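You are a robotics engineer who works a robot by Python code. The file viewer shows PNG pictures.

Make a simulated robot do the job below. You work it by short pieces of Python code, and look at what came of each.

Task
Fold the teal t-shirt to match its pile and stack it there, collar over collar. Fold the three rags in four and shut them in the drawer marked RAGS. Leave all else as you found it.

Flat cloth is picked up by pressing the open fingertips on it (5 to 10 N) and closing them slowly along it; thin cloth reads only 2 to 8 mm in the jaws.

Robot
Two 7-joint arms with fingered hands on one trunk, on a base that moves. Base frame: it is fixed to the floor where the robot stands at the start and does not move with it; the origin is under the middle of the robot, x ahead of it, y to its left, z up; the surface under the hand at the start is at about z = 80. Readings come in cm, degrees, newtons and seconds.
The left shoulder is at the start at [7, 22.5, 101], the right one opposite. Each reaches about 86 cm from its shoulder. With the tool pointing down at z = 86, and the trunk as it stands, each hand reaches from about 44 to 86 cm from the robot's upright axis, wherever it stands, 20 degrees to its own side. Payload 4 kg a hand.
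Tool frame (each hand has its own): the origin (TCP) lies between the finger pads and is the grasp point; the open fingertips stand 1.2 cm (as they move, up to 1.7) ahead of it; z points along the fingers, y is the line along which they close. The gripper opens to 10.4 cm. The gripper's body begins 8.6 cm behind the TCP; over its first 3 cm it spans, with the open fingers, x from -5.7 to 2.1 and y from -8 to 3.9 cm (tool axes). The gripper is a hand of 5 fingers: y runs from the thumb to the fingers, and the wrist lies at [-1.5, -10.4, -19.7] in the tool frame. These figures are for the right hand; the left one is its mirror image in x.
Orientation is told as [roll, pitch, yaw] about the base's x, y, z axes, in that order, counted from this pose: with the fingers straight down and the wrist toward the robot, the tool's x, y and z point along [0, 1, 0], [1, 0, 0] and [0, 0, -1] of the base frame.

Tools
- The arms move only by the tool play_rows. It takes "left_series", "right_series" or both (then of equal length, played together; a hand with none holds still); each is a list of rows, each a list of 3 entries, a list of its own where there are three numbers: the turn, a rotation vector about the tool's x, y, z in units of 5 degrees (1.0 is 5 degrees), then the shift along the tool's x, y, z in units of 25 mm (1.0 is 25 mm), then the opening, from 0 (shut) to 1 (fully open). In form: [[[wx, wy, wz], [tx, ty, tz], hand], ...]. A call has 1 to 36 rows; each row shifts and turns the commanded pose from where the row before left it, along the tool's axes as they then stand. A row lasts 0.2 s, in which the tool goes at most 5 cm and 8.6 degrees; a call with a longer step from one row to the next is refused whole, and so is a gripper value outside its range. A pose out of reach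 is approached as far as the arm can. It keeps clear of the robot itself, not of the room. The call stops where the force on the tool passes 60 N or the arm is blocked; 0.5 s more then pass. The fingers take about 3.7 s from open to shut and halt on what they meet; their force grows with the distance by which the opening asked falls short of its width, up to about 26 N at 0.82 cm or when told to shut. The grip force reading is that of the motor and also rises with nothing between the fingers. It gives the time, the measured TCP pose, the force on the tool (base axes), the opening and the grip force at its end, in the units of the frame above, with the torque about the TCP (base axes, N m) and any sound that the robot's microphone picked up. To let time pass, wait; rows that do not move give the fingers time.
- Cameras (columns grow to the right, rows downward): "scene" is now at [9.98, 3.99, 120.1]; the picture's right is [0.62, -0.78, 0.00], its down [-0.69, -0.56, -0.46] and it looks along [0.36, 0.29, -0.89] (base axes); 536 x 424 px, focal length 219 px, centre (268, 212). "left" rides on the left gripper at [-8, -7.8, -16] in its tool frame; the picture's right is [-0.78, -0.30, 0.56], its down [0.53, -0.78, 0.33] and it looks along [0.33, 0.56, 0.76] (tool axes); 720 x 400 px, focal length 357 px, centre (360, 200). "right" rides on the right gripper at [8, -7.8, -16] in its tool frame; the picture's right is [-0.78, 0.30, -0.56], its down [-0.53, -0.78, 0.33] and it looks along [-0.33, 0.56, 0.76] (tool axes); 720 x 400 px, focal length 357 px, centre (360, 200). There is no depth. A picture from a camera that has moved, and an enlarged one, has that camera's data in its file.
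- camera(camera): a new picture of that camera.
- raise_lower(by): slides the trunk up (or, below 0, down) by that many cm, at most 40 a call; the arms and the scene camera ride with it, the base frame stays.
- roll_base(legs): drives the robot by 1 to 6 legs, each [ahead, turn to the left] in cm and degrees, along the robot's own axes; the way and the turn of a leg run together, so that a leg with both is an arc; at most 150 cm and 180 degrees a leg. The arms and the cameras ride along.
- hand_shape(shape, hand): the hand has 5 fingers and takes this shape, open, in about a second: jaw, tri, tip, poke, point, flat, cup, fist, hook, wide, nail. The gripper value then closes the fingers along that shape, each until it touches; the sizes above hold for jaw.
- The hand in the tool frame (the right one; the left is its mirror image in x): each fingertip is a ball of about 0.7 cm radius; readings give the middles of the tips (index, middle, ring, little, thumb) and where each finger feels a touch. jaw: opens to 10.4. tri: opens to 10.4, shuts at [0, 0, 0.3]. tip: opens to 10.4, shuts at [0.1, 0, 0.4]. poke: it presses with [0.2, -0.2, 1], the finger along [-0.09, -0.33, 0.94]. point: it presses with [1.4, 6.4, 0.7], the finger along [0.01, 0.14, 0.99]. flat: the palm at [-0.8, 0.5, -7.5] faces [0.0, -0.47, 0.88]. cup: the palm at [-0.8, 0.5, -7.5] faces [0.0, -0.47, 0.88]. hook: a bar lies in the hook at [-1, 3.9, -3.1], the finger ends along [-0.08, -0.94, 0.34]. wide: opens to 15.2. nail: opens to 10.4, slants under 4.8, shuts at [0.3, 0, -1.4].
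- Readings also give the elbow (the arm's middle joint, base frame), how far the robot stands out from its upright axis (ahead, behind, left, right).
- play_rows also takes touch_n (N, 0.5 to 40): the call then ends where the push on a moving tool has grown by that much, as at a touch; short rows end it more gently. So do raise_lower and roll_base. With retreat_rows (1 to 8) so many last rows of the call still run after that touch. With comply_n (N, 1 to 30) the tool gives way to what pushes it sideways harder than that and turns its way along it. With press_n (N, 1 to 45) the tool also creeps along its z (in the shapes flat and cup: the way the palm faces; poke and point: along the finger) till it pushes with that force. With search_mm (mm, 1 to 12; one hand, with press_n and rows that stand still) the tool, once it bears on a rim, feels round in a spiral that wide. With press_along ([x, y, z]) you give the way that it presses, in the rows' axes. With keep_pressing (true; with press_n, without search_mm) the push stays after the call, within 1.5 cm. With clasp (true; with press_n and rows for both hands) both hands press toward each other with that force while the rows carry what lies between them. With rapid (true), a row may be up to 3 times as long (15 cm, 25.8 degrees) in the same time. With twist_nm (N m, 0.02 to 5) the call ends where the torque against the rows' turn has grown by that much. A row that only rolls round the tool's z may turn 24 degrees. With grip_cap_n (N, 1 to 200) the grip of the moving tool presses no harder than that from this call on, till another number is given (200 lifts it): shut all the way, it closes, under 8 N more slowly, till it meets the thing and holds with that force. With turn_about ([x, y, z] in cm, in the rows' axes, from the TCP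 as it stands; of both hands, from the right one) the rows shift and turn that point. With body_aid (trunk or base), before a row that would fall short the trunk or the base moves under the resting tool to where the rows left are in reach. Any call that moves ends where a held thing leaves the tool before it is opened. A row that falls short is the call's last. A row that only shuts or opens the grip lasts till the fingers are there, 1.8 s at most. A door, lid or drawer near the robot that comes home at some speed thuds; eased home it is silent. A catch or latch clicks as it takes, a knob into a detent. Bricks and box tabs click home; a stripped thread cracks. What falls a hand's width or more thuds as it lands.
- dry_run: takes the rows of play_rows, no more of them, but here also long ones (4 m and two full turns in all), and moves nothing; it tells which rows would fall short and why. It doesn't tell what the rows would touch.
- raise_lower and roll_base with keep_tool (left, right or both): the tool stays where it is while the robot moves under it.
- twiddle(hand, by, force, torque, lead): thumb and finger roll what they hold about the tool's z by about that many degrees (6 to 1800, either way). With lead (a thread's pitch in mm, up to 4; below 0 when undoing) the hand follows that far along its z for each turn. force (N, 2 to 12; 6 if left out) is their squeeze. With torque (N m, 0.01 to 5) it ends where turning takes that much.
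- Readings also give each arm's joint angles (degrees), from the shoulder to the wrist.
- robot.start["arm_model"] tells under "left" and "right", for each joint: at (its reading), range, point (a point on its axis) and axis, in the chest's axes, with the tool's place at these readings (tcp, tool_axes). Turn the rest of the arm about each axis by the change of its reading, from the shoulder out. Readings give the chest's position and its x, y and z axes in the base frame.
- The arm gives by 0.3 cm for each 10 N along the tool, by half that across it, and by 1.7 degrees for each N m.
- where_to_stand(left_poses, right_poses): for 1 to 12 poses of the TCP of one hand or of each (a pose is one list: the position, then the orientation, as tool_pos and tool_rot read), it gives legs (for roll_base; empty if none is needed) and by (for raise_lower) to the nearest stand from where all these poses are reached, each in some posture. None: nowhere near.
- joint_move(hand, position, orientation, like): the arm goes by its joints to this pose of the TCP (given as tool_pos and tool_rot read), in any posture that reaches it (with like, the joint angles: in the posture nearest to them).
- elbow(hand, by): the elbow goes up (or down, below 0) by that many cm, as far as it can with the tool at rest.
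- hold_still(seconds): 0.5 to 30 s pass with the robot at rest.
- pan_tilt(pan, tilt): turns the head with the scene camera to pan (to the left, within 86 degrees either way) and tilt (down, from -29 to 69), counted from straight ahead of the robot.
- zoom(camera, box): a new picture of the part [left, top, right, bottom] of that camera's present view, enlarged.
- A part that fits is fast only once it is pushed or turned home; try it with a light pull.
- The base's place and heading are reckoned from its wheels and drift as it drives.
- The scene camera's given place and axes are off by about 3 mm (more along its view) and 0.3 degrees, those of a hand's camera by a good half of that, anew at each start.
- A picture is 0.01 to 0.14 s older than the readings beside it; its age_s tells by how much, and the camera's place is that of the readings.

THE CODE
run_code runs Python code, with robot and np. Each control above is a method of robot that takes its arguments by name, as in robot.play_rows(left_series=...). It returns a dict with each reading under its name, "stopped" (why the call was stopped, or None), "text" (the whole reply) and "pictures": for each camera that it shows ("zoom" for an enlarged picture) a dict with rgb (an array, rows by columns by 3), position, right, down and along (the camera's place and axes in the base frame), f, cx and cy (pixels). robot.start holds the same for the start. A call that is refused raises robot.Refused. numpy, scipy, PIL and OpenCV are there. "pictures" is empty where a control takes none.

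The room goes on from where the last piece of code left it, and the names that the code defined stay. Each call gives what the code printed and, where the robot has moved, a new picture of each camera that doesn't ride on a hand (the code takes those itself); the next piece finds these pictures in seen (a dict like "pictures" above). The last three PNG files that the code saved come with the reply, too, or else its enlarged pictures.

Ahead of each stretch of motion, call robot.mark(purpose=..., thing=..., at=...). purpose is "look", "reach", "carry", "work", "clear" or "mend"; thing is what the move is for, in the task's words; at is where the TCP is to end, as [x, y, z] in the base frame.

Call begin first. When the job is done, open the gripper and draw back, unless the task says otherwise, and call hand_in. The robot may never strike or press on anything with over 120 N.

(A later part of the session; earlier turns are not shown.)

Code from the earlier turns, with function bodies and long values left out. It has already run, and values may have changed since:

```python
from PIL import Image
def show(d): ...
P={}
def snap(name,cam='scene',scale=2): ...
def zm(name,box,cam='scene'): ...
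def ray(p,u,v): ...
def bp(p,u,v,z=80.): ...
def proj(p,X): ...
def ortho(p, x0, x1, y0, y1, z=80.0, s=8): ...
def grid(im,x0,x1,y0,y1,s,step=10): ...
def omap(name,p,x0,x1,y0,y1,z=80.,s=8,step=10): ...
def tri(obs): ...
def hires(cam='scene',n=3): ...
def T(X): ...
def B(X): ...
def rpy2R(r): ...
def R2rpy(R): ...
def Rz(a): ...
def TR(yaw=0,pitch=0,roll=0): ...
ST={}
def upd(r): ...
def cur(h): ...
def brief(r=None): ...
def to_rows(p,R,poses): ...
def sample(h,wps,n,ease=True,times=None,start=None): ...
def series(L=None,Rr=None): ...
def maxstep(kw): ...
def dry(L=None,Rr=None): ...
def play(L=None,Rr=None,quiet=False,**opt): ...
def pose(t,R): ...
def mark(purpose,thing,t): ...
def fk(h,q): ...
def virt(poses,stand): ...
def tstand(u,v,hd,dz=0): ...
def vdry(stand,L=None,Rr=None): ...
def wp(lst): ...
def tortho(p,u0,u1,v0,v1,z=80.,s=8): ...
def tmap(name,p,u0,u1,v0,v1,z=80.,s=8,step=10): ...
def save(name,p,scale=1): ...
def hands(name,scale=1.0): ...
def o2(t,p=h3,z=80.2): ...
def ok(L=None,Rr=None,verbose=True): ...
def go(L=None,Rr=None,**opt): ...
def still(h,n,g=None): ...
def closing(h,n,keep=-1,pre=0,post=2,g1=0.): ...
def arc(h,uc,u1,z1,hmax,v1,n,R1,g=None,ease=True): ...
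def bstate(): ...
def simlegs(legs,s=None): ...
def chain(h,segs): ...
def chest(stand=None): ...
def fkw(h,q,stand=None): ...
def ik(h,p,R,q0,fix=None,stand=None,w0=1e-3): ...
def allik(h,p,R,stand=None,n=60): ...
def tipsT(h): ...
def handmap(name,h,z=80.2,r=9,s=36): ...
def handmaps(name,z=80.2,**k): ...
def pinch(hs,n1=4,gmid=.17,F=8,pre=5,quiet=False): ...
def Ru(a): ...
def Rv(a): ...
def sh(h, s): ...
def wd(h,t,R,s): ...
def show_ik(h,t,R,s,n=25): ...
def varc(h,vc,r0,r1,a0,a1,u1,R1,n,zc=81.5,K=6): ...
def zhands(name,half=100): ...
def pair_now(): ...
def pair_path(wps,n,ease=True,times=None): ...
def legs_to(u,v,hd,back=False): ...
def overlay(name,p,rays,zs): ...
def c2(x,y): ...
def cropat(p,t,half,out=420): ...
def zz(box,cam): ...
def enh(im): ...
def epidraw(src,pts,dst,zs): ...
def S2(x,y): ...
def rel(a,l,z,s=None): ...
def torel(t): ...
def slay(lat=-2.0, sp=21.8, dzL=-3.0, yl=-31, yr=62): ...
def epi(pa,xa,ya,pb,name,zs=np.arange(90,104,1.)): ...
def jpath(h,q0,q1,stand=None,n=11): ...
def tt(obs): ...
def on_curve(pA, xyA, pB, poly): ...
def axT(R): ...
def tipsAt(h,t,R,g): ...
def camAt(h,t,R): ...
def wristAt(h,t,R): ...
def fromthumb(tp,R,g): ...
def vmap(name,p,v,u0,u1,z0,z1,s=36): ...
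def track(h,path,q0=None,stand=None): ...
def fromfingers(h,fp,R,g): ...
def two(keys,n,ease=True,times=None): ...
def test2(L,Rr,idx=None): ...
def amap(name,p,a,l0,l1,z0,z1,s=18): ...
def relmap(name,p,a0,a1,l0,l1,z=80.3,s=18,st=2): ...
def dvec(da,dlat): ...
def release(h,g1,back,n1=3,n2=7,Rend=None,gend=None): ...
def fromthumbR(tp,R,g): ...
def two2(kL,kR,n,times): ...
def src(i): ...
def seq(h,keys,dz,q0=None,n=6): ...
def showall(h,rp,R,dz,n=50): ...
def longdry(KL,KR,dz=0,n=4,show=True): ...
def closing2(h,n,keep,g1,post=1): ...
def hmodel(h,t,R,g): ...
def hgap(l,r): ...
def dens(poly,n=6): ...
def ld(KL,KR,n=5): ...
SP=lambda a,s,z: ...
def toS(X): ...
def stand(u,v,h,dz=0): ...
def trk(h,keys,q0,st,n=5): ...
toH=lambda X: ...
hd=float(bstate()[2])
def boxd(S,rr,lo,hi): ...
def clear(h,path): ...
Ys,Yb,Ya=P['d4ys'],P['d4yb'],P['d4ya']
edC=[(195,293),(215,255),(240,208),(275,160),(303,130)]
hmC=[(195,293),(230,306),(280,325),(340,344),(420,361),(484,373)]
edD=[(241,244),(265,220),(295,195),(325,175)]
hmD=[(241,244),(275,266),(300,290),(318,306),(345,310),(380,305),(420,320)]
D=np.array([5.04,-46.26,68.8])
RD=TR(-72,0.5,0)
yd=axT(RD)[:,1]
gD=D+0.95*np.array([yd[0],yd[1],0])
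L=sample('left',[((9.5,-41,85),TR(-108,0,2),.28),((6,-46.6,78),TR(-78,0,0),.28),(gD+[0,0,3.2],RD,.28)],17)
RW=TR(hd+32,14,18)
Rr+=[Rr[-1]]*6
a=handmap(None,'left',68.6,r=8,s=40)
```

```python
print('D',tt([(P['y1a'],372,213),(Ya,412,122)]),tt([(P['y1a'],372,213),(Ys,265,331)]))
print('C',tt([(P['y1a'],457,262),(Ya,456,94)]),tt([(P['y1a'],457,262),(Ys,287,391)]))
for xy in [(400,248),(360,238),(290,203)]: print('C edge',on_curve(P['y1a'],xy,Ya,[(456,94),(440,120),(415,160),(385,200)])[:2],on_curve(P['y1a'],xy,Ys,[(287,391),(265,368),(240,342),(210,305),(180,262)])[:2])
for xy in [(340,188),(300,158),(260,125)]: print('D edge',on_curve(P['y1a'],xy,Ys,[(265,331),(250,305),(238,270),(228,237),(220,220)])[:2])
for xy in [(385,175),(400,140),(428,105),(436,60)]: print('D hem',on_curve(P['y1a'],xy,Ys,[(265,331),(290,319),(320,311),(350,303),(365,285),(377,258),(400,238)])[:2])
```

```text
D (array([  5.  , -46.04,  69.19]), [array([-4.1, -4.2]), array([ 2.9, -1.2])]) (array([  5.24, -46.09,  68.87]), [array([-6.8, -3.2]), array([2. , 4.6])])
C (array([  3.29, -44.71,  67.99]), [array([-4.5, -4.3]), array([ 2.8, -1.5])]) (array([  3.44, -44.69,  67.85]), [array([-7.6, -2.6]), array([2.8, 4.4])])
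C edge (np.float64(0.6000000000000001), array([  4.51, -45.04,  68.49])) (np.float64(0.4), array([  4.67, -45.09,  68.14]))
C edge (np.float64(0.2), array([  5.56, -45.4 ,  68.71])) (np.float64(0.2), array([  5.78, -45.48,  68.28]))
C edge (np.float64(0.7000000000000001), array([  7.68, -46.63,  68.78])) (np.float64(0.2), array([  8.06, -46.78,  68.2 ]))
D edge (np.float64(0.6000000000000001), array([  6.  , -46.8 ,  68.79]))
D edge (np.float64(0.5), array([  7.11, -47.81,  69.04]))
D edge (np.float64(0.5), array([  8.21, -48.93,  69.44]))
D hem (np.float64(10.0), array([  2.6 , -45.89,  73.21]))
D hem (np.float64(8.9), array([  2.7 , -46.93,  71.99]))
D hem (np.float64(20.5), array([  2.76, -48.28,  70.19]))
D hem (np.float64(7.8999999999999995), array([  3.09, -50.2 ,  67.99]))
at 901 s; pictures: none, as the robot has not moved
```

```python
RD=TR(-64,0,0); gD=fromthumb((4.15,-45.55,68.7),RD,.25); gD[2]=69.6
print(gD,tipsAt('left',gD,RD,.25).round(2))
L=sample('left',[(gD+[0,0,1.2],RD,.25),(gD,RD,.25)],5)
r=go(L,None,quiet=True)
r=play(still('left',4),None,press_n=5,keep_pressing=True)
print(tipsT('left'))
zm('y2a',[310,215,450,335],'left')
c=proj(robot.camera(camera='right')['pictures']['right'],B([5,-46.5,69])); zm('y2b',[int(c[0]-55),int(c[1]-35),int(c[0]+55),int(c[1]+30)],'right')
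```

```text
[  5.07 -47.44  69.6 ] [[  5.42 -49.52  69.25]
 [  6.94 -48.77  69.2 ]
 [  8.47 -48.14  69.6 ]
 [  9.78 -47.39  71.1 ]
 [  4.15 -45.55  69.35]]
t 903.9 stopped None base [-13.03, 9.73, -56.0] chest z 110.53
  left T [  5.11 -47.48  68.75] rot [  0.   -0.3 -64. ] F [-0.5, 0.5, 0.0] w 2.6 ff 0.0 elb [ 23. -16.  94.] q [60, 8, -84, 68, 24, -73, 83]
  right T [-19.27 -43.04  89.94] rot [ 17.8 -14.1 -45.1] F [1.1, -0.7, -0.8] w 3.42 ff 0.1 elb [-56. -15. 102.] q [46, 67, -46, 108, 94, -46, 0]
  > left_mean force: [-0.79, -0.05, -0.22]
  > left_still pressing with: 5
  > right_mean force: [1.11, -0.73, -0.86]
  > left joints allow a turn about the tool's z of: [110.0, -50.0]
[[  5.49 -49.48  68.3 ]
 [  7.02 -48.85  68.43]
 [  8.51 -48.14  68.73]
 [  9.91 -47.72  70.04]
 [  4.17 -45.6   68.44]]
at 904 s; pictures: scene, y2a.png, y2b.png
```

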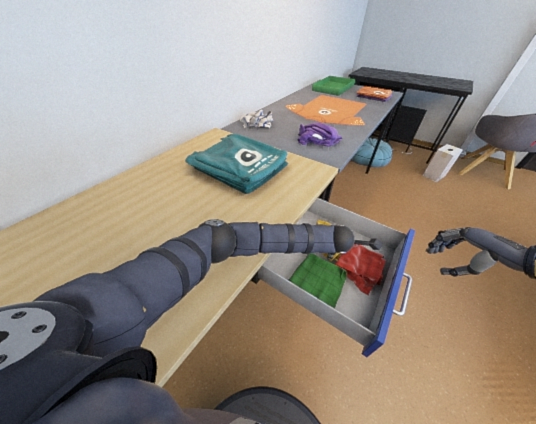

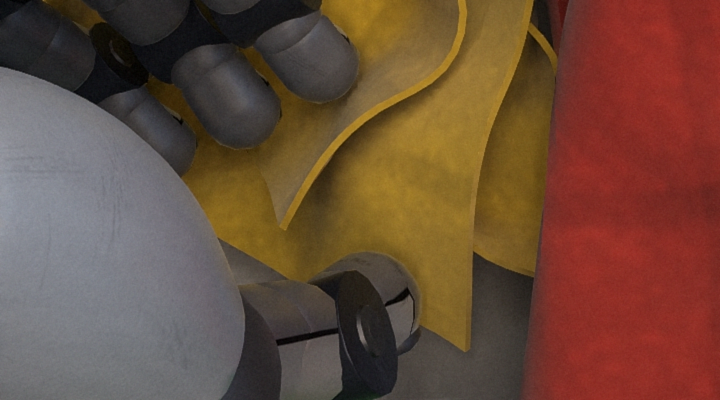

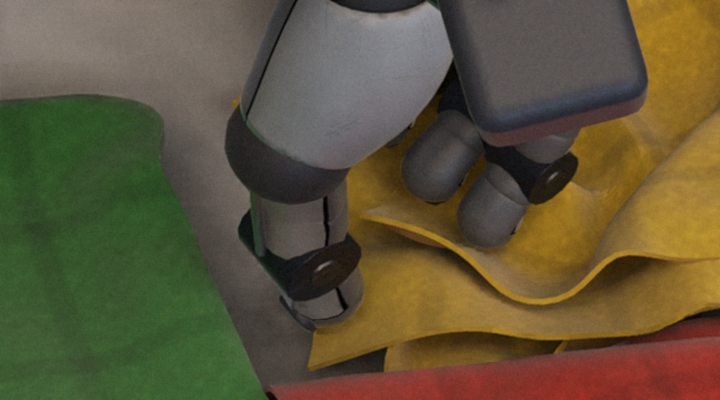

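```python
tp=T(cur('left')[0]); A=axT(cur('left')[1]); loc=lambda X:((np.array(X)-tp)@A).round(2)
X=tt([(P['y2a'],283,229),(P['y2b'],362,216)]); print('tip',X,loc(X[0]))
hm=[(362,216),(400,226),(440,242),(470,266),(500,292),(535,302),(570,292),(600,262),(640,256)]
for xy in [(305,188),(335,148),(375,112),(420,88),(450,62)]: 
    o=on_curve(P['y2a'],xy,P['y2b'],hm); print(o[:2],loc(o[1]))
print(np.round(ST['left_fingertips'],2))
```

```text
tip (array([  5.81, -46.68,  68.45]), [array([10. , -5.4]), array([-6.2, -6.3])]) [ 0.99 -0.41  0.3 ]
(np.float64(0.2), array([  6.45, -47.5 ,  67.24])) [1.2  0.6  1.51]
(np.float64(0.6000000000000001), array([  5.77, -48.15,  67.4 ])) [0.3  0.89 1.35]
(np.float64(0.30000000000000004), array([  5.03, -48.76,  67.34])) [-0.63  1.11  1.42]
(np.float64(0.7000000000000001), array([  4.06, -49.06,  67.52])) [-1.63  0.96  1.24]
(np.float64(0.30000000000000004), array([  3.52, -49.48,  67.5 ])) [-2.3   1.1   1.26]
[[-0.53  1.96  0.46]
 [ 1.12  2.07  0.33]
 [ 2.77  2.09  0.03]
 [ 4.21  2.33 -1.28]
 [-0.02 -2.1   0.3 ]]
at 904 s; pictures: none, as the robot has not moved
```

```python
p,R=cur('left'); tp=T(p)
L=sample('left',[(tp+A[:,1]*1.15+A[:,0]*.15+[0,0,.1],R,.04)],6,ease=False); L+=[(L[-1][0],L[-1][1],0.)]*2
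r=go(L,None,quiet=True)
print(ST['left_gripper_width'],ST['left_finger_force'],np.round(ST['left_fingertips'],2)[[0,1,4]])
a=zz([310,200,450,320],'left')
tp=T(cur('left')[0])
mark('mend','yellow rag',rel(50,0,110))
L=sample('left',[(tp+[0,0,2],TR(-66,4,0),0),(tp+[0,-.5,5.5],TR(-70,10,0),0)],6)
r=go(L,None)
b=zz([260,170,500,380],'left')
Image.fromarray(np.hstack([a['rgb'],b['rgb']])).save('y3a.png')
c=proj(robot.camera(camera='right')['pictures']['right'],B([6,-49,71])); zm('y3b',[int(c[0]-80),int(c[1]-50),int(c[0]+80),int(c[1]+50)],'right')
```

```text
0.61 26.0 [[-0.53  1.31  0.47]
 [ 1.17  1.    0.22]
 [-0.19 -0.11  0.  ]]
t 907.9 stopped None base [-13.03, 9.73, -56.0] chest z 110.59
  left T [  5.62 -48.94  74.41] rot [  0.2  -9.7 -70.1] F [-0.3, 1.4, -1.8] w 0.52 ff 25.2 elb [ 26. -16.  96.] q [64, 12, -85, 78, 19, -74, 83]
  right T [-19.27 -43.05  89.92] rot [ 17.8 -14.1 -45.1] F [1.0, -1.0, -0.3] w 3.42 ff 0.2 elb [-56. -15. 102.] q [46, 67, -46, 108, 94, -46, 0]
  > left joints allow a turn about the tool's z of: [60.0, -70.0]
at 908 s; pictures: scene, y3a.png, y3b.png
```

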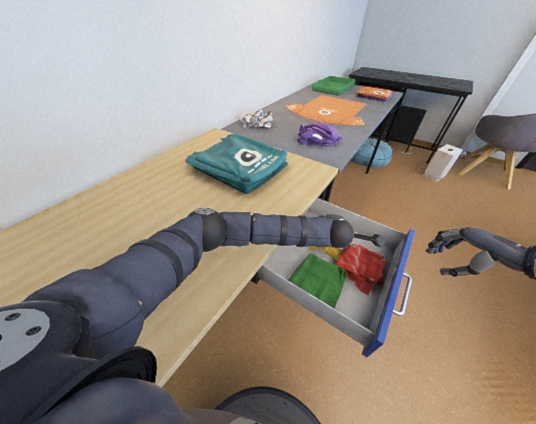

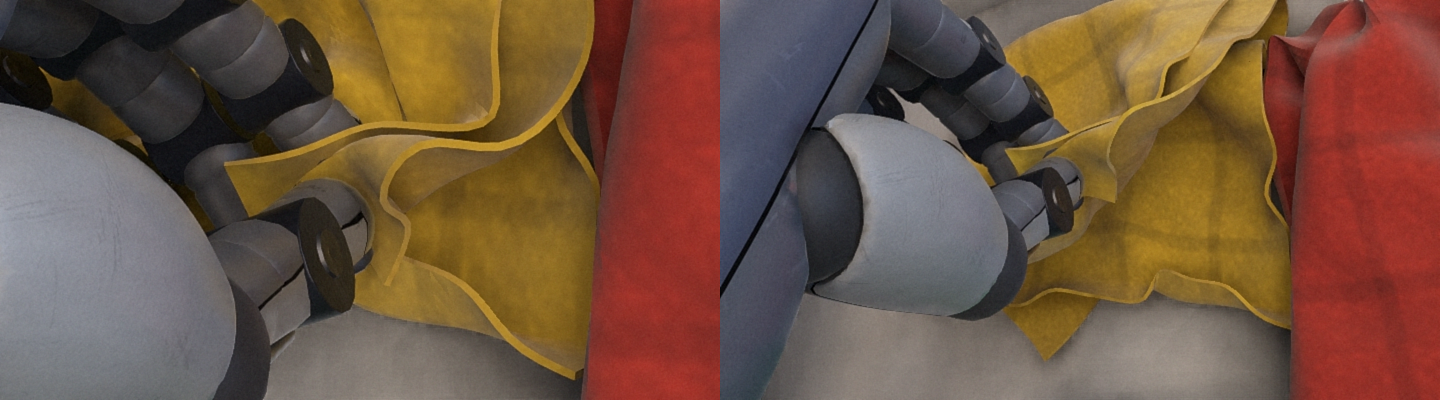

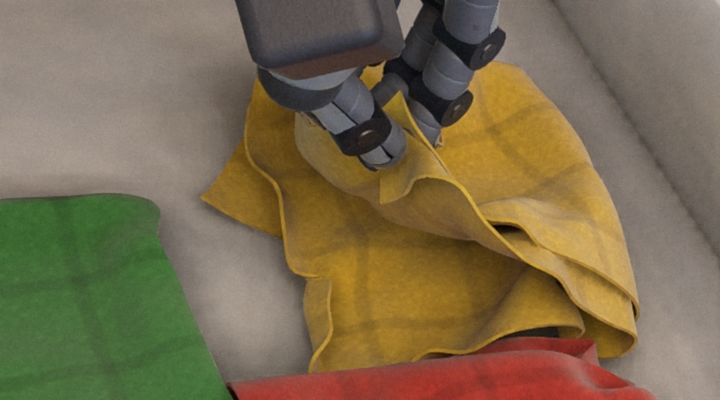

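```python
tp=T(cur('left')[0])
L=sample('left',[((6.5,-52,82),TR(-76,16,0),0),((7,-51,93),TR(-85,22,-4),0),((4,-42,106),TR(hd-15,25,-6),0)],16)
print(test2(L,None),clear('left',L))
r=go(L,None,quiet=True)
r=robot.raise_lower(by=12); brief(r)
hands('y4')
p=robot.camera(camera='scene')['pictures']['scene']
c=proj(p,B([4,-42,102])); zm('y4s',[int(c[0]-80),int(c[1]-80),int(c[0]+80),int(c[1]+80)])
```

```text
left [[71, 16, -83, 83, 20, -70, 77], [78, 25, -78, 96, 28, -67, 69], [85, 29, -73, 109, 37, -73, 67], [87, 30, -71, 115, 40, -77, 68]] elb z [100, 104, 108, 109] maxerr 0.0
True {'table': 6.1, 'lwall': 14.6, 'rwall': 10.3, 'front': 11.6, 'floor': 6.6}
t 913.5 stopped None base [-13.03, 9.73, -56.0] chest z 122.39
  left T [  4.14 -41.93 117.89] rot [ -6.5 -25.1 -91.7] F [-0.1, 1.0, -1.9] w 0.5 ff 25.9 elb [ 36. -13. 122.] q [87, 31, -71, 115, 40, -77, 69]
  right T [-19.33 -43.11 101.89] rot [ 17.8 -14.  -45.1] F [1.0, -0.8, -0.5] w 3.42 ff 0.0 elb [-56. -15. 114.] q [47, 68, -47, 108, 94, -45, 0]
at 914 s; pictures: scene, y4.png, y4s.png
```

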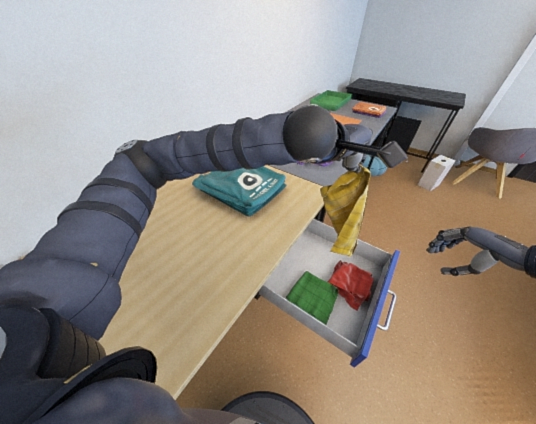

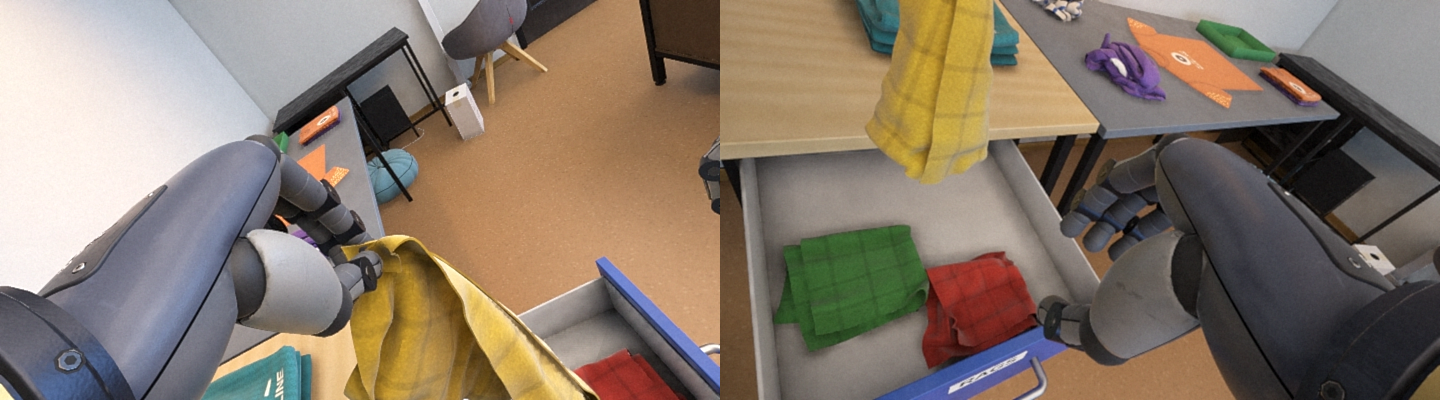

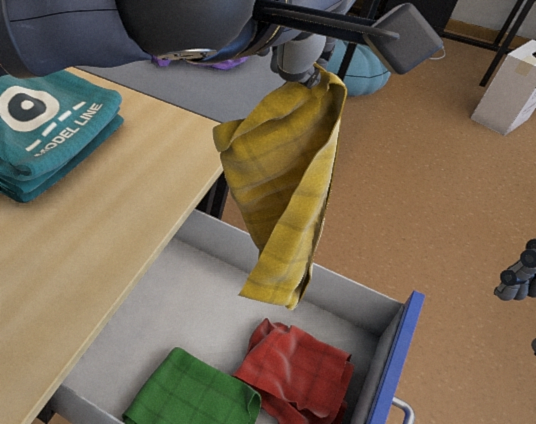

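```python
a=zm('y4a',[330,220,620,400],'left'); b=zm('y4b',[110,0,320,200],'right')
Image.fromarray(np.hstack([a['rgb'],b['rgb']])).save('y4h.png')
s=zm('y4t',[310,160,385,260]); Image.fromarray(s['rgb']).resize((1072,848),Image.LANCZOS).save('y4t.png')
s=zm('y4u',[322,220,368,260]); Image.fromarray(s['rgb']).resize((1072,848),Image.LANCZOS).save('y4u.png')
```

```text
at 915 s; pictures: y4h.png, y4t.png, y4u.png
```

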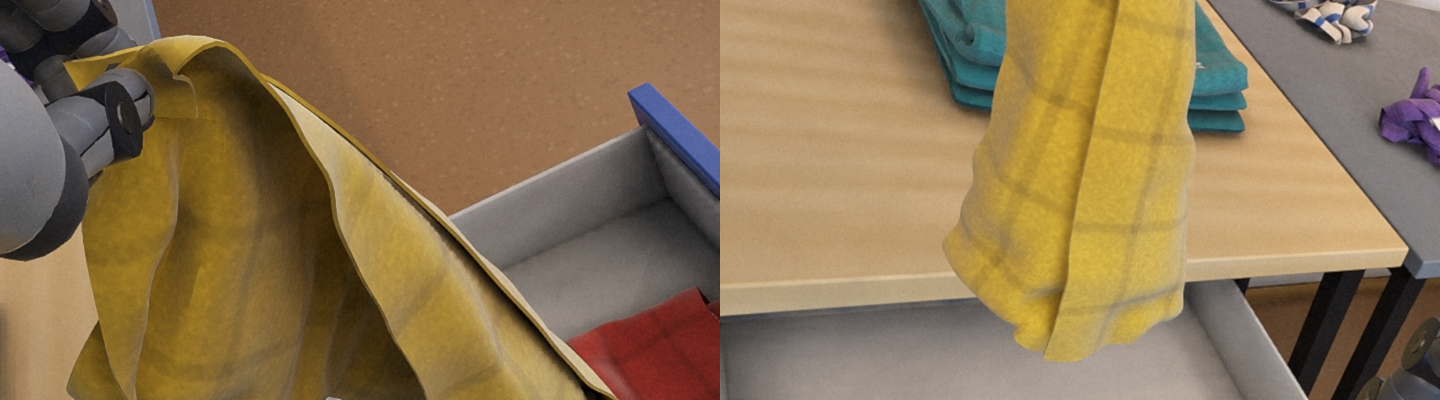

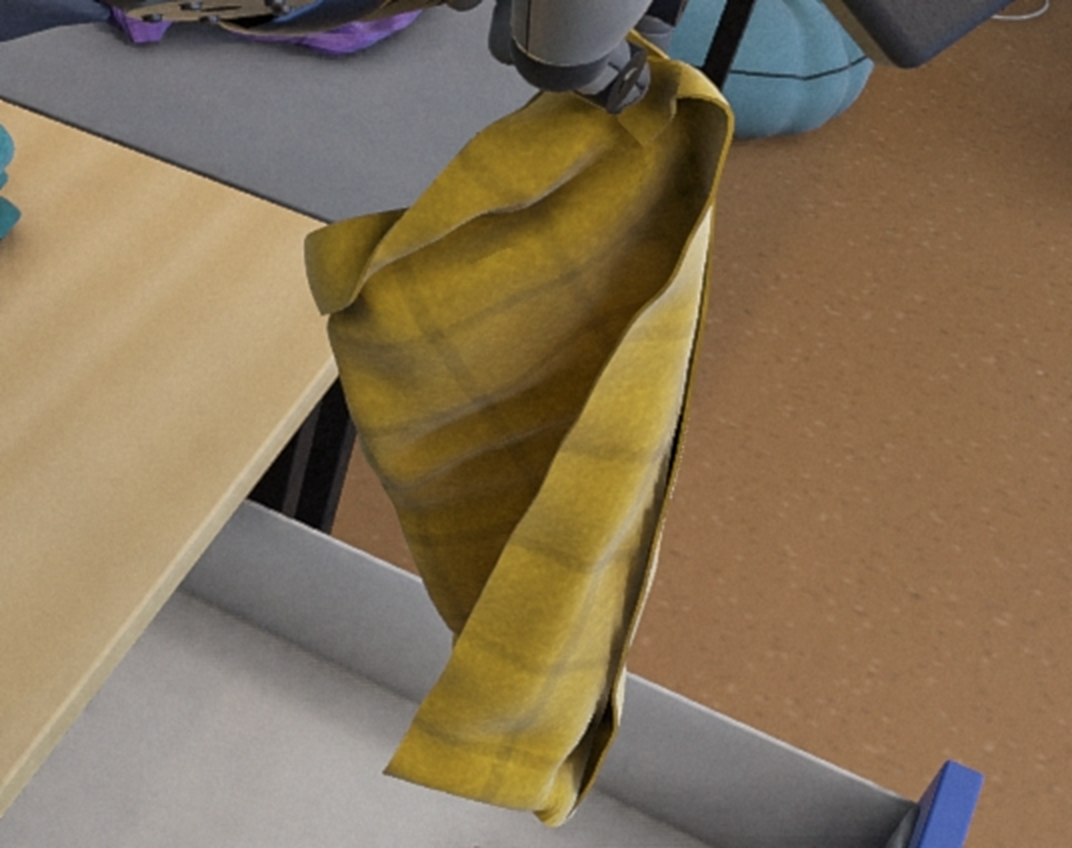

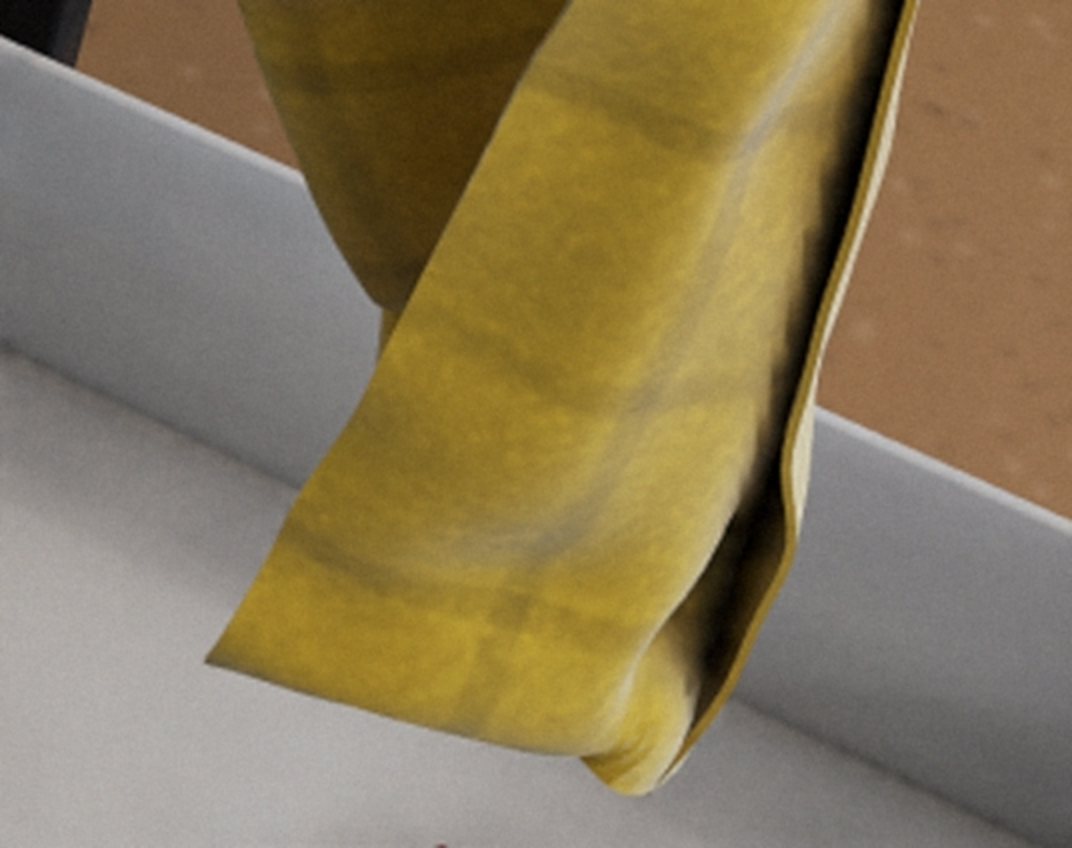

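```python
U,Tt,Bb=P['y4u'],P['y4t'],P['y4b']
silh=[(287,0),(275,95),(262,140),(253,165),(253,182),(241,205),(240,222),(223,238),(223,250),(240,280),(260,300),(285,322),(300,328),(295,340),(322,352),(345,362),(385,345),(420,335),(460,318)]
for xy in [(102,331),(147,258),(186,195),(262,45)]: o=on_curve(U,xy,Bb,silh); print('hem',o,torel(o[1]).round(1))
for xy in [(150,345),(220,365),(290,378),(315,397)]: o=on_curve(U,xy,Bb,silh); print('end',o,torel(o[1]).round(1))
oh=[(400,0),(385,75),(368,130),(355,200),(345,270),(335,320),(324,356)]
for xy in [(335,390),(395,285),(397,225),(430,110)]: o=on_curve(U,xy,Bb,oh); print('outer',o,torel(o[1]).round(1))
print(torel(T(cur('left')[0])),torel(T(cur('right')[0])),torel(T(np.array(U['position']))),torel(T(np.array(Bb['position']))))
```

```text
hem (np.float64(0.1), array([  3.68, -37.59,  93.65]), array([223., 240.])) [52.8  0.6 93.6]
hem (np.float64(0.1), array([  4.82, -47.97,  84.88]), array([416., 336.])) [63.2 -0.6 84.9]
hem (np.float64(0.30000000000000004), array([  2.98, -38.84,  98.51]), array([257., 155.])) [53.9 -0.3 98.5]
hem (np.float64(0.30000000000000004), array([  2.57, -39.63, 103.59]), array([282.,  39.])) [ 54.6  -0.9 103.6]
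end (np.float64(0.2), array([  2.4 , -37.38,  94.3 ]), array([223., 247.])) [52.3 -0.6 94.3]
end (np.float64(0.30000000000000004), array([  0.63, -37.31,  94.93]), array([230., 262.])) [51.9 -2.3 94.9]
end (np.float64(0.30000000000000004), array([ -1.  , -37.21,  95.83]), array([235., 272.])) [51.4 -3.9 95.8]
end (np.float64(0.2), array([ -1.65, -38.63,  93.84]), array([279., 316.])) [52.7 -4.8 93.8]
outer (np.float64(0.7000000000000001), array([ -1.97, -40.58,  92.07]), array([327., 346.])) [54.5 -5.6 92.1]
outer (np.float64(0.2), array([ -2.21, -40.94,  96.45]), array([344., 274.])) [54.8 -5.9 96.4]
outer (np.float64(0.7000000000000001), array([ -1.67, -41.22,  98.21]), array([351., 231.])) [55.2 -5.4 98.2]
outer (np.float64(0.2), array([ -1.28, -41.59, 101.93]), array([366., 143.])) [ 55.6  -5.1 101.9]
[ 57.16   0.1  117.89] [ 53.11 -23.04 101.89] [ 12.64   2.86 143.95] [ 41.68 -27.08 117.15]
at 915 s; pictures: none, as the robot has not moved
```

```python
pl=T(cur('left')[0]); Bc=np.array([3.68,-37.59,93.65]); offB=Bc-pl
def rz(a,v): return Rz(a)@np.array(v)
for lat in (-5,-12,-18):
  for ah in (52,58):
    for dy in (45,60,75):
        tl_=np.array(rel(ah,lat,118)); Rl=Rz(dy)@cur('left')[1]
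        Lp=sample('left',[(tl_,Rl,0)],10); trl=track('left',Lp)
        b=tl_+rz(dy,offB)
        yw=hd-180+dy+30   # 30 degrees of mismatch allowed
        Rg=TR(yw,0,62); A=axT(Rg); g=b+A[:,2]*1.8+[0,0,2.5]
        Rp=sample('right',[(rel(50,-26,100),TR(hd-15,0,65),.4),(g-A[:,2]*6,Rg,.45),(g,Rg,.45)],14); trr=track('right',Rp)
        print(lat,ah,dy,'L',trl[-1][0].round(0).astype(int).tolist(),round(trl[-1][1],1),'| R yaw',round(yw-hd),trr[-1][0].round(0).astype(int).tolist(),round(max(t[1] for t in trr),1),'elb',torel(trr[-1][2]).round(0))
```

```text
-5 52 45 L [112, 0, -94, 100, 56, -115, 121] 0.0 | R yaw -105 [12, -13, -45, 98, 105, 109, -39] 0.1 elb [ 15. -14.  92.]
-5 52 60 L [120, -9, -103, 89, 73, -115, 131] 0.0 | R yaw -90 [17, 2, -53, 109, 122, 108, -40] 0.1 elb [ 18. -22.  91.]
-5 52 75 L [126, -18, -113, 75, 88, -115, 137] 0.0 | R yaw -75 [30, 19, -67, 117, 145, 107, -31] 0.1 elb [ 23. -32.  95.]
-5 58 45 L [100, 0, -85, 90, 38, -115, 105] 0.0 | R yaw -105 [23, -12, -42, 87, 114, 108, -35] 0.3 elb [ 21. -14.  93.]
-5 58 60 L [111, -8, -99, 77, 58, -115, 119] 0.0 | R yaw -90 [27, 3, -54, 99, 133, 107, -35] 0.3 elb [ 23. -23.  94.]
-5 58 75 L [117, -19, -111, 61, 75, -115, 125] 0.0 | R yaw -75 [38, 19, -67, 108, 153, 102, -27] 0.3 elb [ 27. -32.  98.]
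-12 52 45 L [110, -12, -93, 86, 54, -115, 118] 0.0 | R yaw -105 [12, -2, -42, 108, 112, 109, -41] 0.1 elb [ 15. -20.  90.]
-12 52 60 L [119, -21, -102, 72, 71, -115, 126] 0.0 | R yaw -90 [16, 14, -50, 118, 131, 107, -39] 0.1 elb [ 17. -29.  92.]
-12 52 75 L [123, -23, -109, 67, 85, -115, 134] 3.0 | R yaw -75 [29, 33, -64, 124, 151, 103, -27] 0.1 elb [ 22. -39.  98.]
-12 58 45 L [97, -13, -82, 75, 32, -115, 100] 0.0 | R yaw -105 [21, -2, -41, 98, 120, 108, -38] 0.3 elb [ 20. -20.  92.]
-12 58 60 L [108, -22, -95, 59, 52, -115, 113] 0.0 | R yaw -90 [28, 16, -53, 108, 141, 106, -33] 0.5 elb [ 23. -30.  94.]
-12 58 75 L [114, -23, -105, 55, 69, -115, 123] 3.4 | R yaw -75 [40, 32, -68, 114, 160, 98, -22] 0.7 elb [ 26. -39. 101.]
-18 52 45 L [107, -23, -89, 71, 48, -115, 112] 0.2 | R yaw -105 [11, 7, -39, 115, 120, 108, -42] 0.1 elb [ 15. -26.  90.]
-18 52 60 L [114, -23, -97, 69, 64, -115, 124] 3.8 | R yaw -90 [17, 27, -49, 123, 140, 107, -34] 0.1 elb [ 17. -36.  94.]
-18 52 75 L [119, -23, -103, 66, 78, -115, 133] 7.4 | R yaw -75 [27, 44, -61, 128, 156, 97, -23] 0.1 elb [ 19. -45. 101.]
-18 58 45 L [103, -23, -88, 61, 41, -108, 103] 0.5 | R yaw -105 [21, 8, -39, 104, 127, 107, -38] 0.2 elb [ 20. -26.  92.]
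-18 58 60 L [104, -23, -90, 59, 45, -114, 112] 4.2 | R yaw -90 [31, 29, -56, 113, 152, 106, -26] 0.4 elb [ 23. -37.  98.]
-18 58 75 L [111, -23, -98, 57, 62, -115, 123] 7.8 | R yaw -75 [32, 40, -58, 117, 160, 90, -26] 0.7 elb [ 22. -43. 101.]
at 915 s; pictures: none, as the robot has not moved
```

```python
Rl0=cur('left')[1]
def cand(ah,lat,z,dy,yw,ro=62,pi_=0):
    tl_=np.array(rel(ah,lat,z)); Rl=Rz(dy)@Rl0
    b=tl_+rz(dy,offB); Rg=TR(hd+yw,pi_,ro); A=axT(Rg); g=b+A[:,2]*1.8+[0,0,2.5]
    Rp=chain('right',[([(rel(49,-25,g[2]+5),TR(hd-15,0,66),.4),(g-A[:,2]*7+dvec(0,-4),TR(hd+yw+25,0,ro+3),.5),(g-A[:,2]*6,Rg,.55)],24),([(g,Rg,.55)],4)])
    Lp=sample('left',[(tl_,Rl,0)],14); Lp+=[Lp[-1]]*14
    t=robot.dry_run(**series(Lp,Rp))['text'].split('left fingertips')[0]
    trr=track('right',Rp); trl=track('left',Lp)
    print((ah,lat,z,dy,yw),t[:260].strip(),'|',trl[-1][0].round(0).astype(int).tolist(),trr[-1][0].round(0).astype(int).tolist(),'elb',torel(trr[-1][2]).round(0))
for c in [(56,-5,114,50,-92),(56,-10,114,50,-92),(54,-8,112,58,-88),(58,-6,112,45,-100),(52,-5,110,60,-88)]: cand(*c)
```

```text
(56, -5, 114, 50, -92) every row is in reach | [104, -3, -95, 92, 48, -115, 119] [21, 1, -54, 97, 127, 105, -31] elb [ 20. -22.  92.]
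(56, -10, 114, 50, -92) every row is in reach | [102, -11, -94, 81, 46, -115, 116] [20, 9, -52, 103, 131, 104, -31] elb [ 19. -27.  92.]
(54, -8, 112, 58, -88) every row is in reach | [109, -13, -103, 82, 61, -115, 130] [13, 8, -50, 104, 126, 98, -32] elb [ 16. -26.  91.]
(58, -6, 112, 45, -100) every row is in reach | [92, -2, -87, 90, 31, -115, 107] [22, -4, -49, 86, 124, 105, -26] elb [ 20. -19.  92.]
(52, -5, 110, 60, -88) every row is in reach | [110, -10, -107, 91, 66, -115, 139] [8, 1, -49, 100, 118, 94, -31] elb [ 13. -22.  90.]
at 915 s; pictures: scene
```

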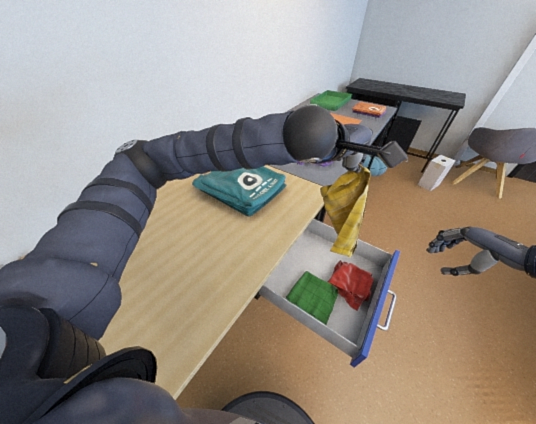

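```python
dy=55; tl_=np.array(rel(55,-6,113)); Rl=Rz(dy)@Rl0
b=tl_+rz(dy,offB); Rg=TR(hd-90,0,62); A=axT(Rg); g=b+A[:,2]*1.8+[0,0,2.5]
Rr=sample('right',[(rel(48,-24,g[2]+7),TR(hd-15,0,66),.4),(g-A[:,2]*8.5+dvec(0,-4),TR(hd-65,0,65),.5),(g-A[:,2]*7,Rg,.55)],24)
L=sample('left',[(tl_,Rl,0)],16); L+=[L[-1]]*8
print(test2(L,Rr),clear('right',Rr),torel(b),torel(g))
mark('mend','yellow rag',g)
r=go(L,Rr)
hands('y5')
p=robot.camera(camera='scene')['pictures']['scene']
c=proj(p,B(b+[0,0,8])); zm('y5s',[int(c[0]-55),int(c[1]-55),int(c[0]+55),int(c[1]+55)])
zm('y5b',[200,60,560,330],'right')
```

```text
left [[89, 15, -77, 111, 29, -104, 90], [104, -3, -96, 93, 49, -115, 120], [107, -8, -100, 87, 56, -115, 126], [107, -8, -100, 87, 56, -115, 126]] elb z [122, 130, 131, 131] maxerr 0.01
right [[30, 79, -47, 113, 111, -19, 10], [7, 79, -45, 129, 149, 26, -8], [11, 26, -59, 128, 133, 96, -35], [15, 7, -59, 113, 123, 112, -36]] elb z [116, 115, 92, 90] maxerr 0.04
True {'table': 24.6, 'lwall': 14.7, 'rwall': 29.4, 'front': 12.7, 'floor': 22.9} [52.09 -9.26 88.76] [53.68 -9.26 90.41]
t 920.3 stopped None base [-13.03, 9.73, -56.0] chest z 122.51
  left T [ -2.28 -41.08 113.04] rot [ -6.6 -25.4 -37. ] F [-0.3, 1.6, -2.2] w 0.49 ff 26.6 elb [ 15. -20. 132.] q [107, -8, -100, 88, 56, -115, 126]
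  right T [ -7.02 -34.61  93.78] rot [  62.3    0.2 -167.5] F [1.0, -0.8, 1.7] w 5.56 ff 0.2 elb [-28.  -5.  90.] q [10, 3, -54, 112, 118, 107, -38]
  > left joints allow a turn about the tool's z of: [230.0, -30.0]
  > right joints allow a turn about the tool's z of: [30.0, -180.0]
at 920 s; pictures: scene, y5.png, y5s.png, y5b.png
```

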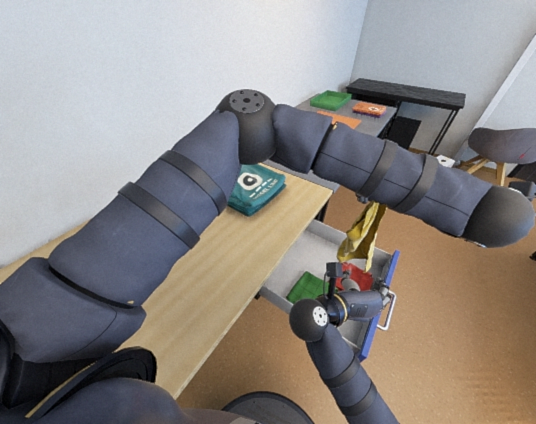

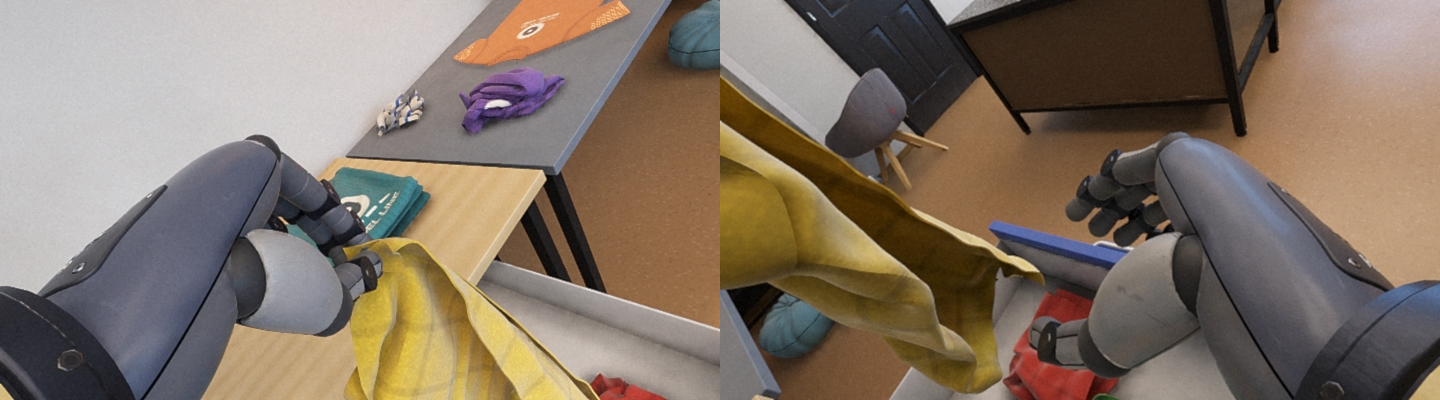

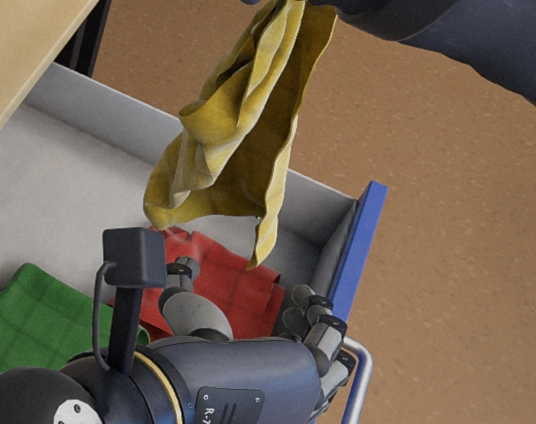

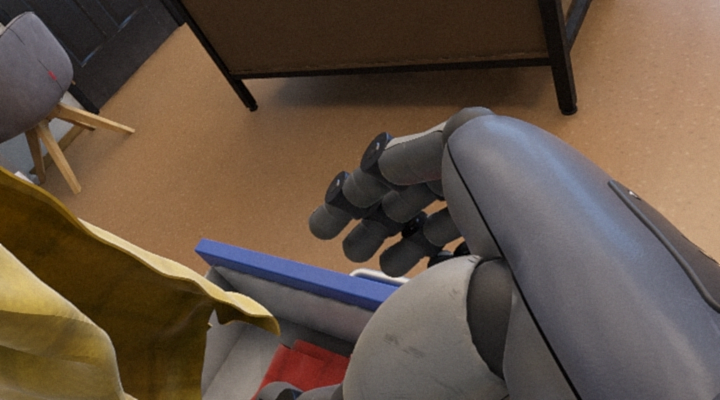

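```python
a=zm('y6b',[180,180,400,330],'right'); s=zm('y6s',[340,225,395,285])
Image.fromarray(s['rgb']).resize((1072,848),Image.LANCZOS).save('y6s.png')
print(a.get('age_s'),s.get('age_s'))
```

```text
0.112 0.112
at 920 s; pictures: y6b.png, y6s.png
```

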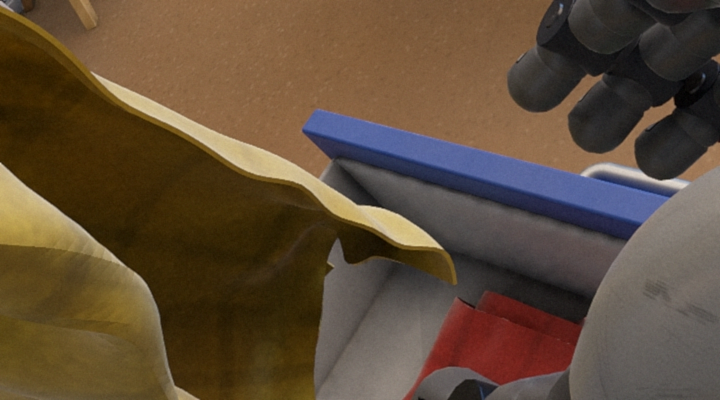

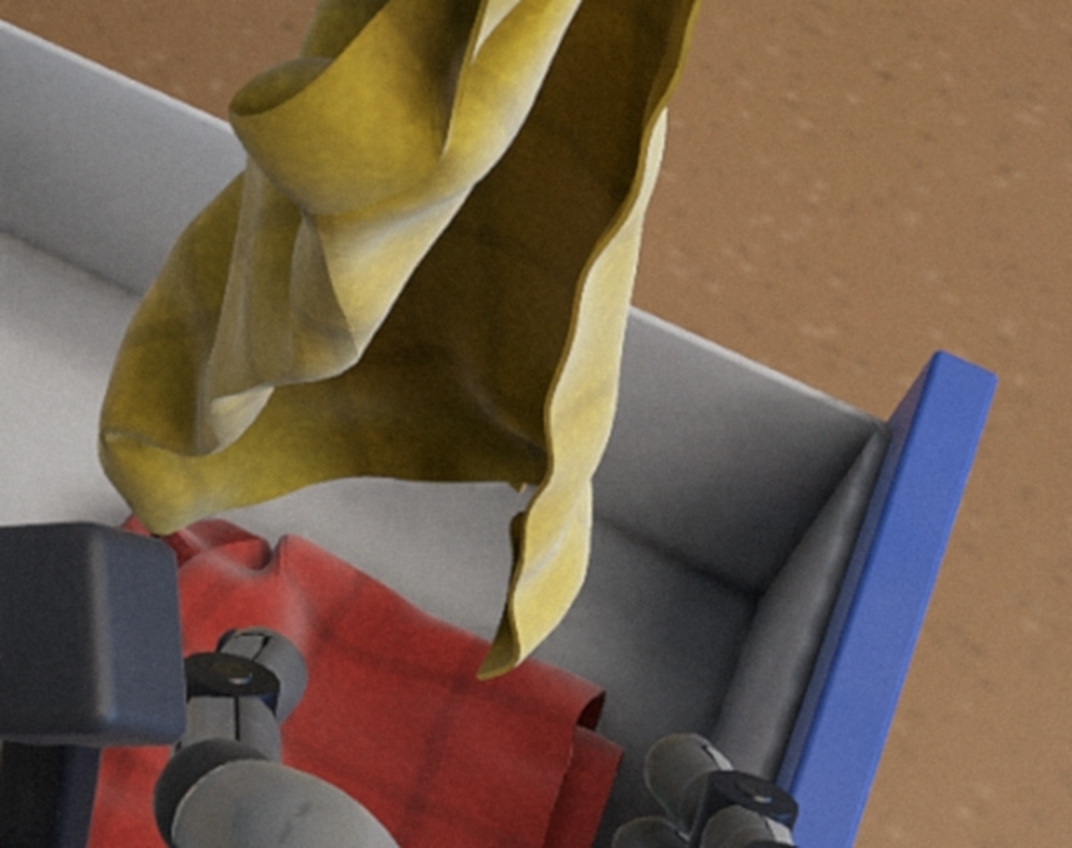

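```python
tp=T(cur('right')[0]); A=axT(cur('right')[1]); loc=lambda X:((np.array(X)-tp)@A).round(1)
X=tt([(P['y6s'],239,339),(P['y6b'],456,284)]); print('tip',torel(X[0]).round(1),loc(X[0]),X[1]); Bt=X[0]
hemb=[(456,284),(452,262),(440,250),(405,247),(370,228),(335,215),(300,188),(255,177),(215,155),(160,125),(105,95),(70,55),(20,15)]
for xy in [(258,330),(255,300),(262,262),(274,225),(275,195),(290,145),(318,90)]: o=on_curve(P['y6s'],xy,P['y6b'],hemb); print('hem',o[0],torel(o[1]).round(1),loc(o[1]),o[2])
endb=[(456,284),(420,270),(380,256),(347,263),(339,238)]
for xy in [(247,322),(254,290),(257,262)]: o=on_curve(P['y6s'],xy,P['y6b'],endb); print('end',o[0],torel(o[1]).round(1),loc(o[1]),o[2])
X=tt([(P['y6s'],261,244),(P['y6b'],333,265)]); print('A',torel(X[0]).round(1),loc(X[0]),X[1])
```

```text
tip [51.9 -9.6 90. ] [-1.3  0.5  5.6] [array([0.2, 2.3]), array([-3.5, -0.3])]
hem 0.2 [ 52. -10.  91.] [-0.4  0.9  5.2] [436. 250.]
hem 0.4 [52.1 -9.5 92.6] [1.  0.3 4.6] [390. 239.]
hem 0.4 [52.4 -9.1 94.5] [ 2.9 -0.1  4. ] [326. 208.]
hem 0.5 [53.4 -9.2 95.6] [ 4.3 -0.   4.4] [265. 180.]
hem 0.5 [53.  -8.6 97.7] [ 6.  -0.6  3. ] [201. 147.]
hem 0.2 [ 52.9  -8.2 100.6] [ 8.5 -1.   1.5] [84. 71.]
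hem 25.0 [ 55.   -8.9 101.3] [10.1 -0.3  3.1] [20. 15.]
end 0.4 [52.8 -9.8 90.2] [-0.7  0.6  6.3] [424. 271.]
end 0.5 [53.9 -9.8 90.9] [0.4 0.6 7. ] [377. 257.]
end 6.9 [55.1 -9.8 90.9] [1.  0.7 8. ] [343. 250.]
A [ 58.4 -10.7  88. ] [-0.1  1.5 12.3] [array([2.4, 4.1]), array([-6.1,  2.2])]
at 920 s; pictures: none, as the robot has not moved
```

```python
g=np.array(rel(53.8,-9.55,92.5))
mark('mend','yellow rag',g)
Rr=sample('right',[(g,Rg,.38)],7); 
Rr+=[(Rr[-1][0],Rg,x) for x in (.31,.24,.17,.1,.04,0,0)]
print(test2(None,Rr))
r=go(None,Rr)
print(np.round(ST['right_fingertips'],2)[[0,1,4]])
a=zm('y7b',[230,160,470,340],'right'); s=zm('y7s',[340,215,405,295])
```

```text
right [[14, 3, -51, 107, 122, 103, -37], [16, 2, -49, 102, 124, 101, -36], [16, 2, -49, 102, 124, 101, -36], [16, 2, -49, 102, 124, 101, -36]] elb z [90, 91, 91, 91] maxerr 0.0
True
t 925.7 stopped None base [-13.03, 9.73, -56.0] chest z 122.51
  left T [ -2.27 -41.1  113.04] rot [ -6.6 -25.4 -37. ] F [-0.4, 1.6, -2.2] w 0.49 ff 25.8 elb [ 15. -20. 132.] q [107, -8, -100, 88, 56, -115, 126]
  right T [ -6.02 -40.74  92.47] rot [  61.8   -0.1 -166.9] F [1.7, -1.4, 0.8] w 0.0 ff 26.0 elb [-27.  -8.  91.] q [16, 2, -48, 103, 124, 100, -37]
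  > left_mean force: [-0.25, 1.5, -2.28]
  > right_mean force: [1.69, -1.45, 0.78]
  > right joints allow a turn about the tool's z of: [30.0, -200.0]
[[ 0.61  0.42  0.47]
 [-1.2   0.08  0.44]
 [-0.21 -0.13  0.29]]
at 926 s; pictures: scene, y7b.png, y7s.png
```

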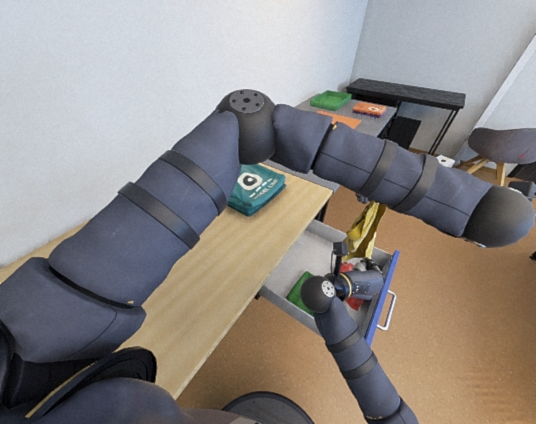

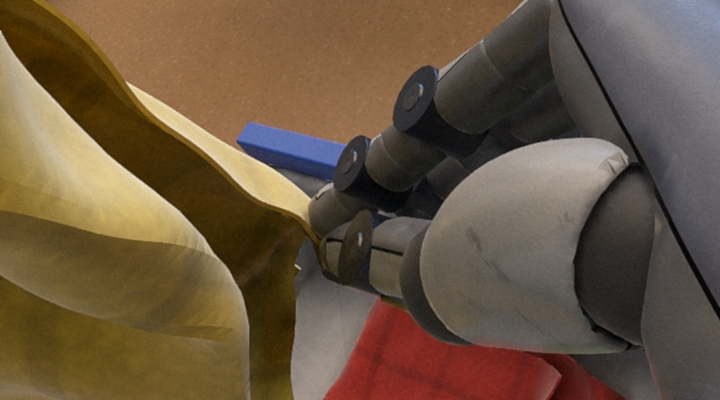

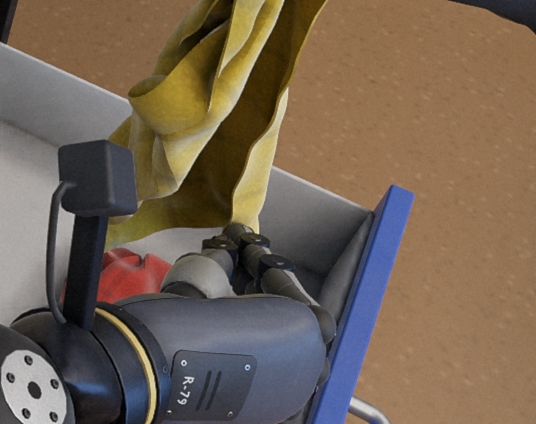

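```python
def rv(da,dl_,dz_): return dvec(da,dl_)+[0,0,dz_]
keys=[(rel(54,-6,103.5),rv(.1,.45,.88),21,TR(hd+22,24,-8),TR(hd-40,0,72)),
      (rel(53,-4,105),rv(.1,.8,.58),21.3,TR(hd+2,23,-10),TR(hd+13,0,74)),
      (rel(52,-3,108),rv(0,1,.05),21.5,TR(hd-8,18,-20),TR(hd+15,12,38)),
      (rel(51,-5,108.5),rv(-.05,.72,-.7),21.5,TR(hd-6,8,-45),TR(hd+14,18,5)),
      (rel(50,-9,107),rv(-.08,.25,-.96),21.5,TR(hd-5,0,-64),TR(hd+14,18,-18))]
L,Rr=two(keys,36,times=[1.5,3.1,4.4,5.6,6.6])
print(test2(L,Rr,idx=[5,11,17,23,29,35]),[hgap((T(a[0]),a[1],0),(T(b[0]),b[1],0))[0] for a,b in zip(L,Rr)][::4],maxstep(series(L,Rr)))
print(torel(T(L[-1][0])),torel(T(Rr[-1][0])))
```

```text
left [[108, -1, -101, 97, 53, -110, 124], [109, 17, -102, 115, 46, -95, 117], [109, 37, -105, 127, 37, -73, 106], [101, 54, -107, 128, 36, -44, 100], [72, 48, -96, 118, 19, -26, 121], [58, 40, -87, 112, 11, -22, 128]] elb z [132, 132, 130, 126, 115, 108] maxerr 0.0
right [[12, 16, -49, 115, 134, 83, -38], [17, 51, -49, 119, 162, 29, -33], [57, 62, -78, 101, 155, -23, -15], [109, 66, -112, 122, 73, -26, 61], [126, 47, -108, 129, 59, -67, 77], [129, 36, -110, 129, 58, -79, 80]] elb z [91, 102, 113, 126, 136, 139] maxerr 0.06
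True [np.float64(7.8), np.float64(9.1), np.float64(12.0), np.float64(15.9), np.float64(18.5), np.float64(18.4), np.float64(18.4), np.float64(16.0), np.float64(13.3)] {'left_series': (np.float64(2.1), np.float64(5.07)), 'right_series': (np.float64(1.93), np.float64(7.74))}
[49.14 -6.3  96.63] [ 50.86 -11.7  117.37]
at 928 s; pictures: scene
```

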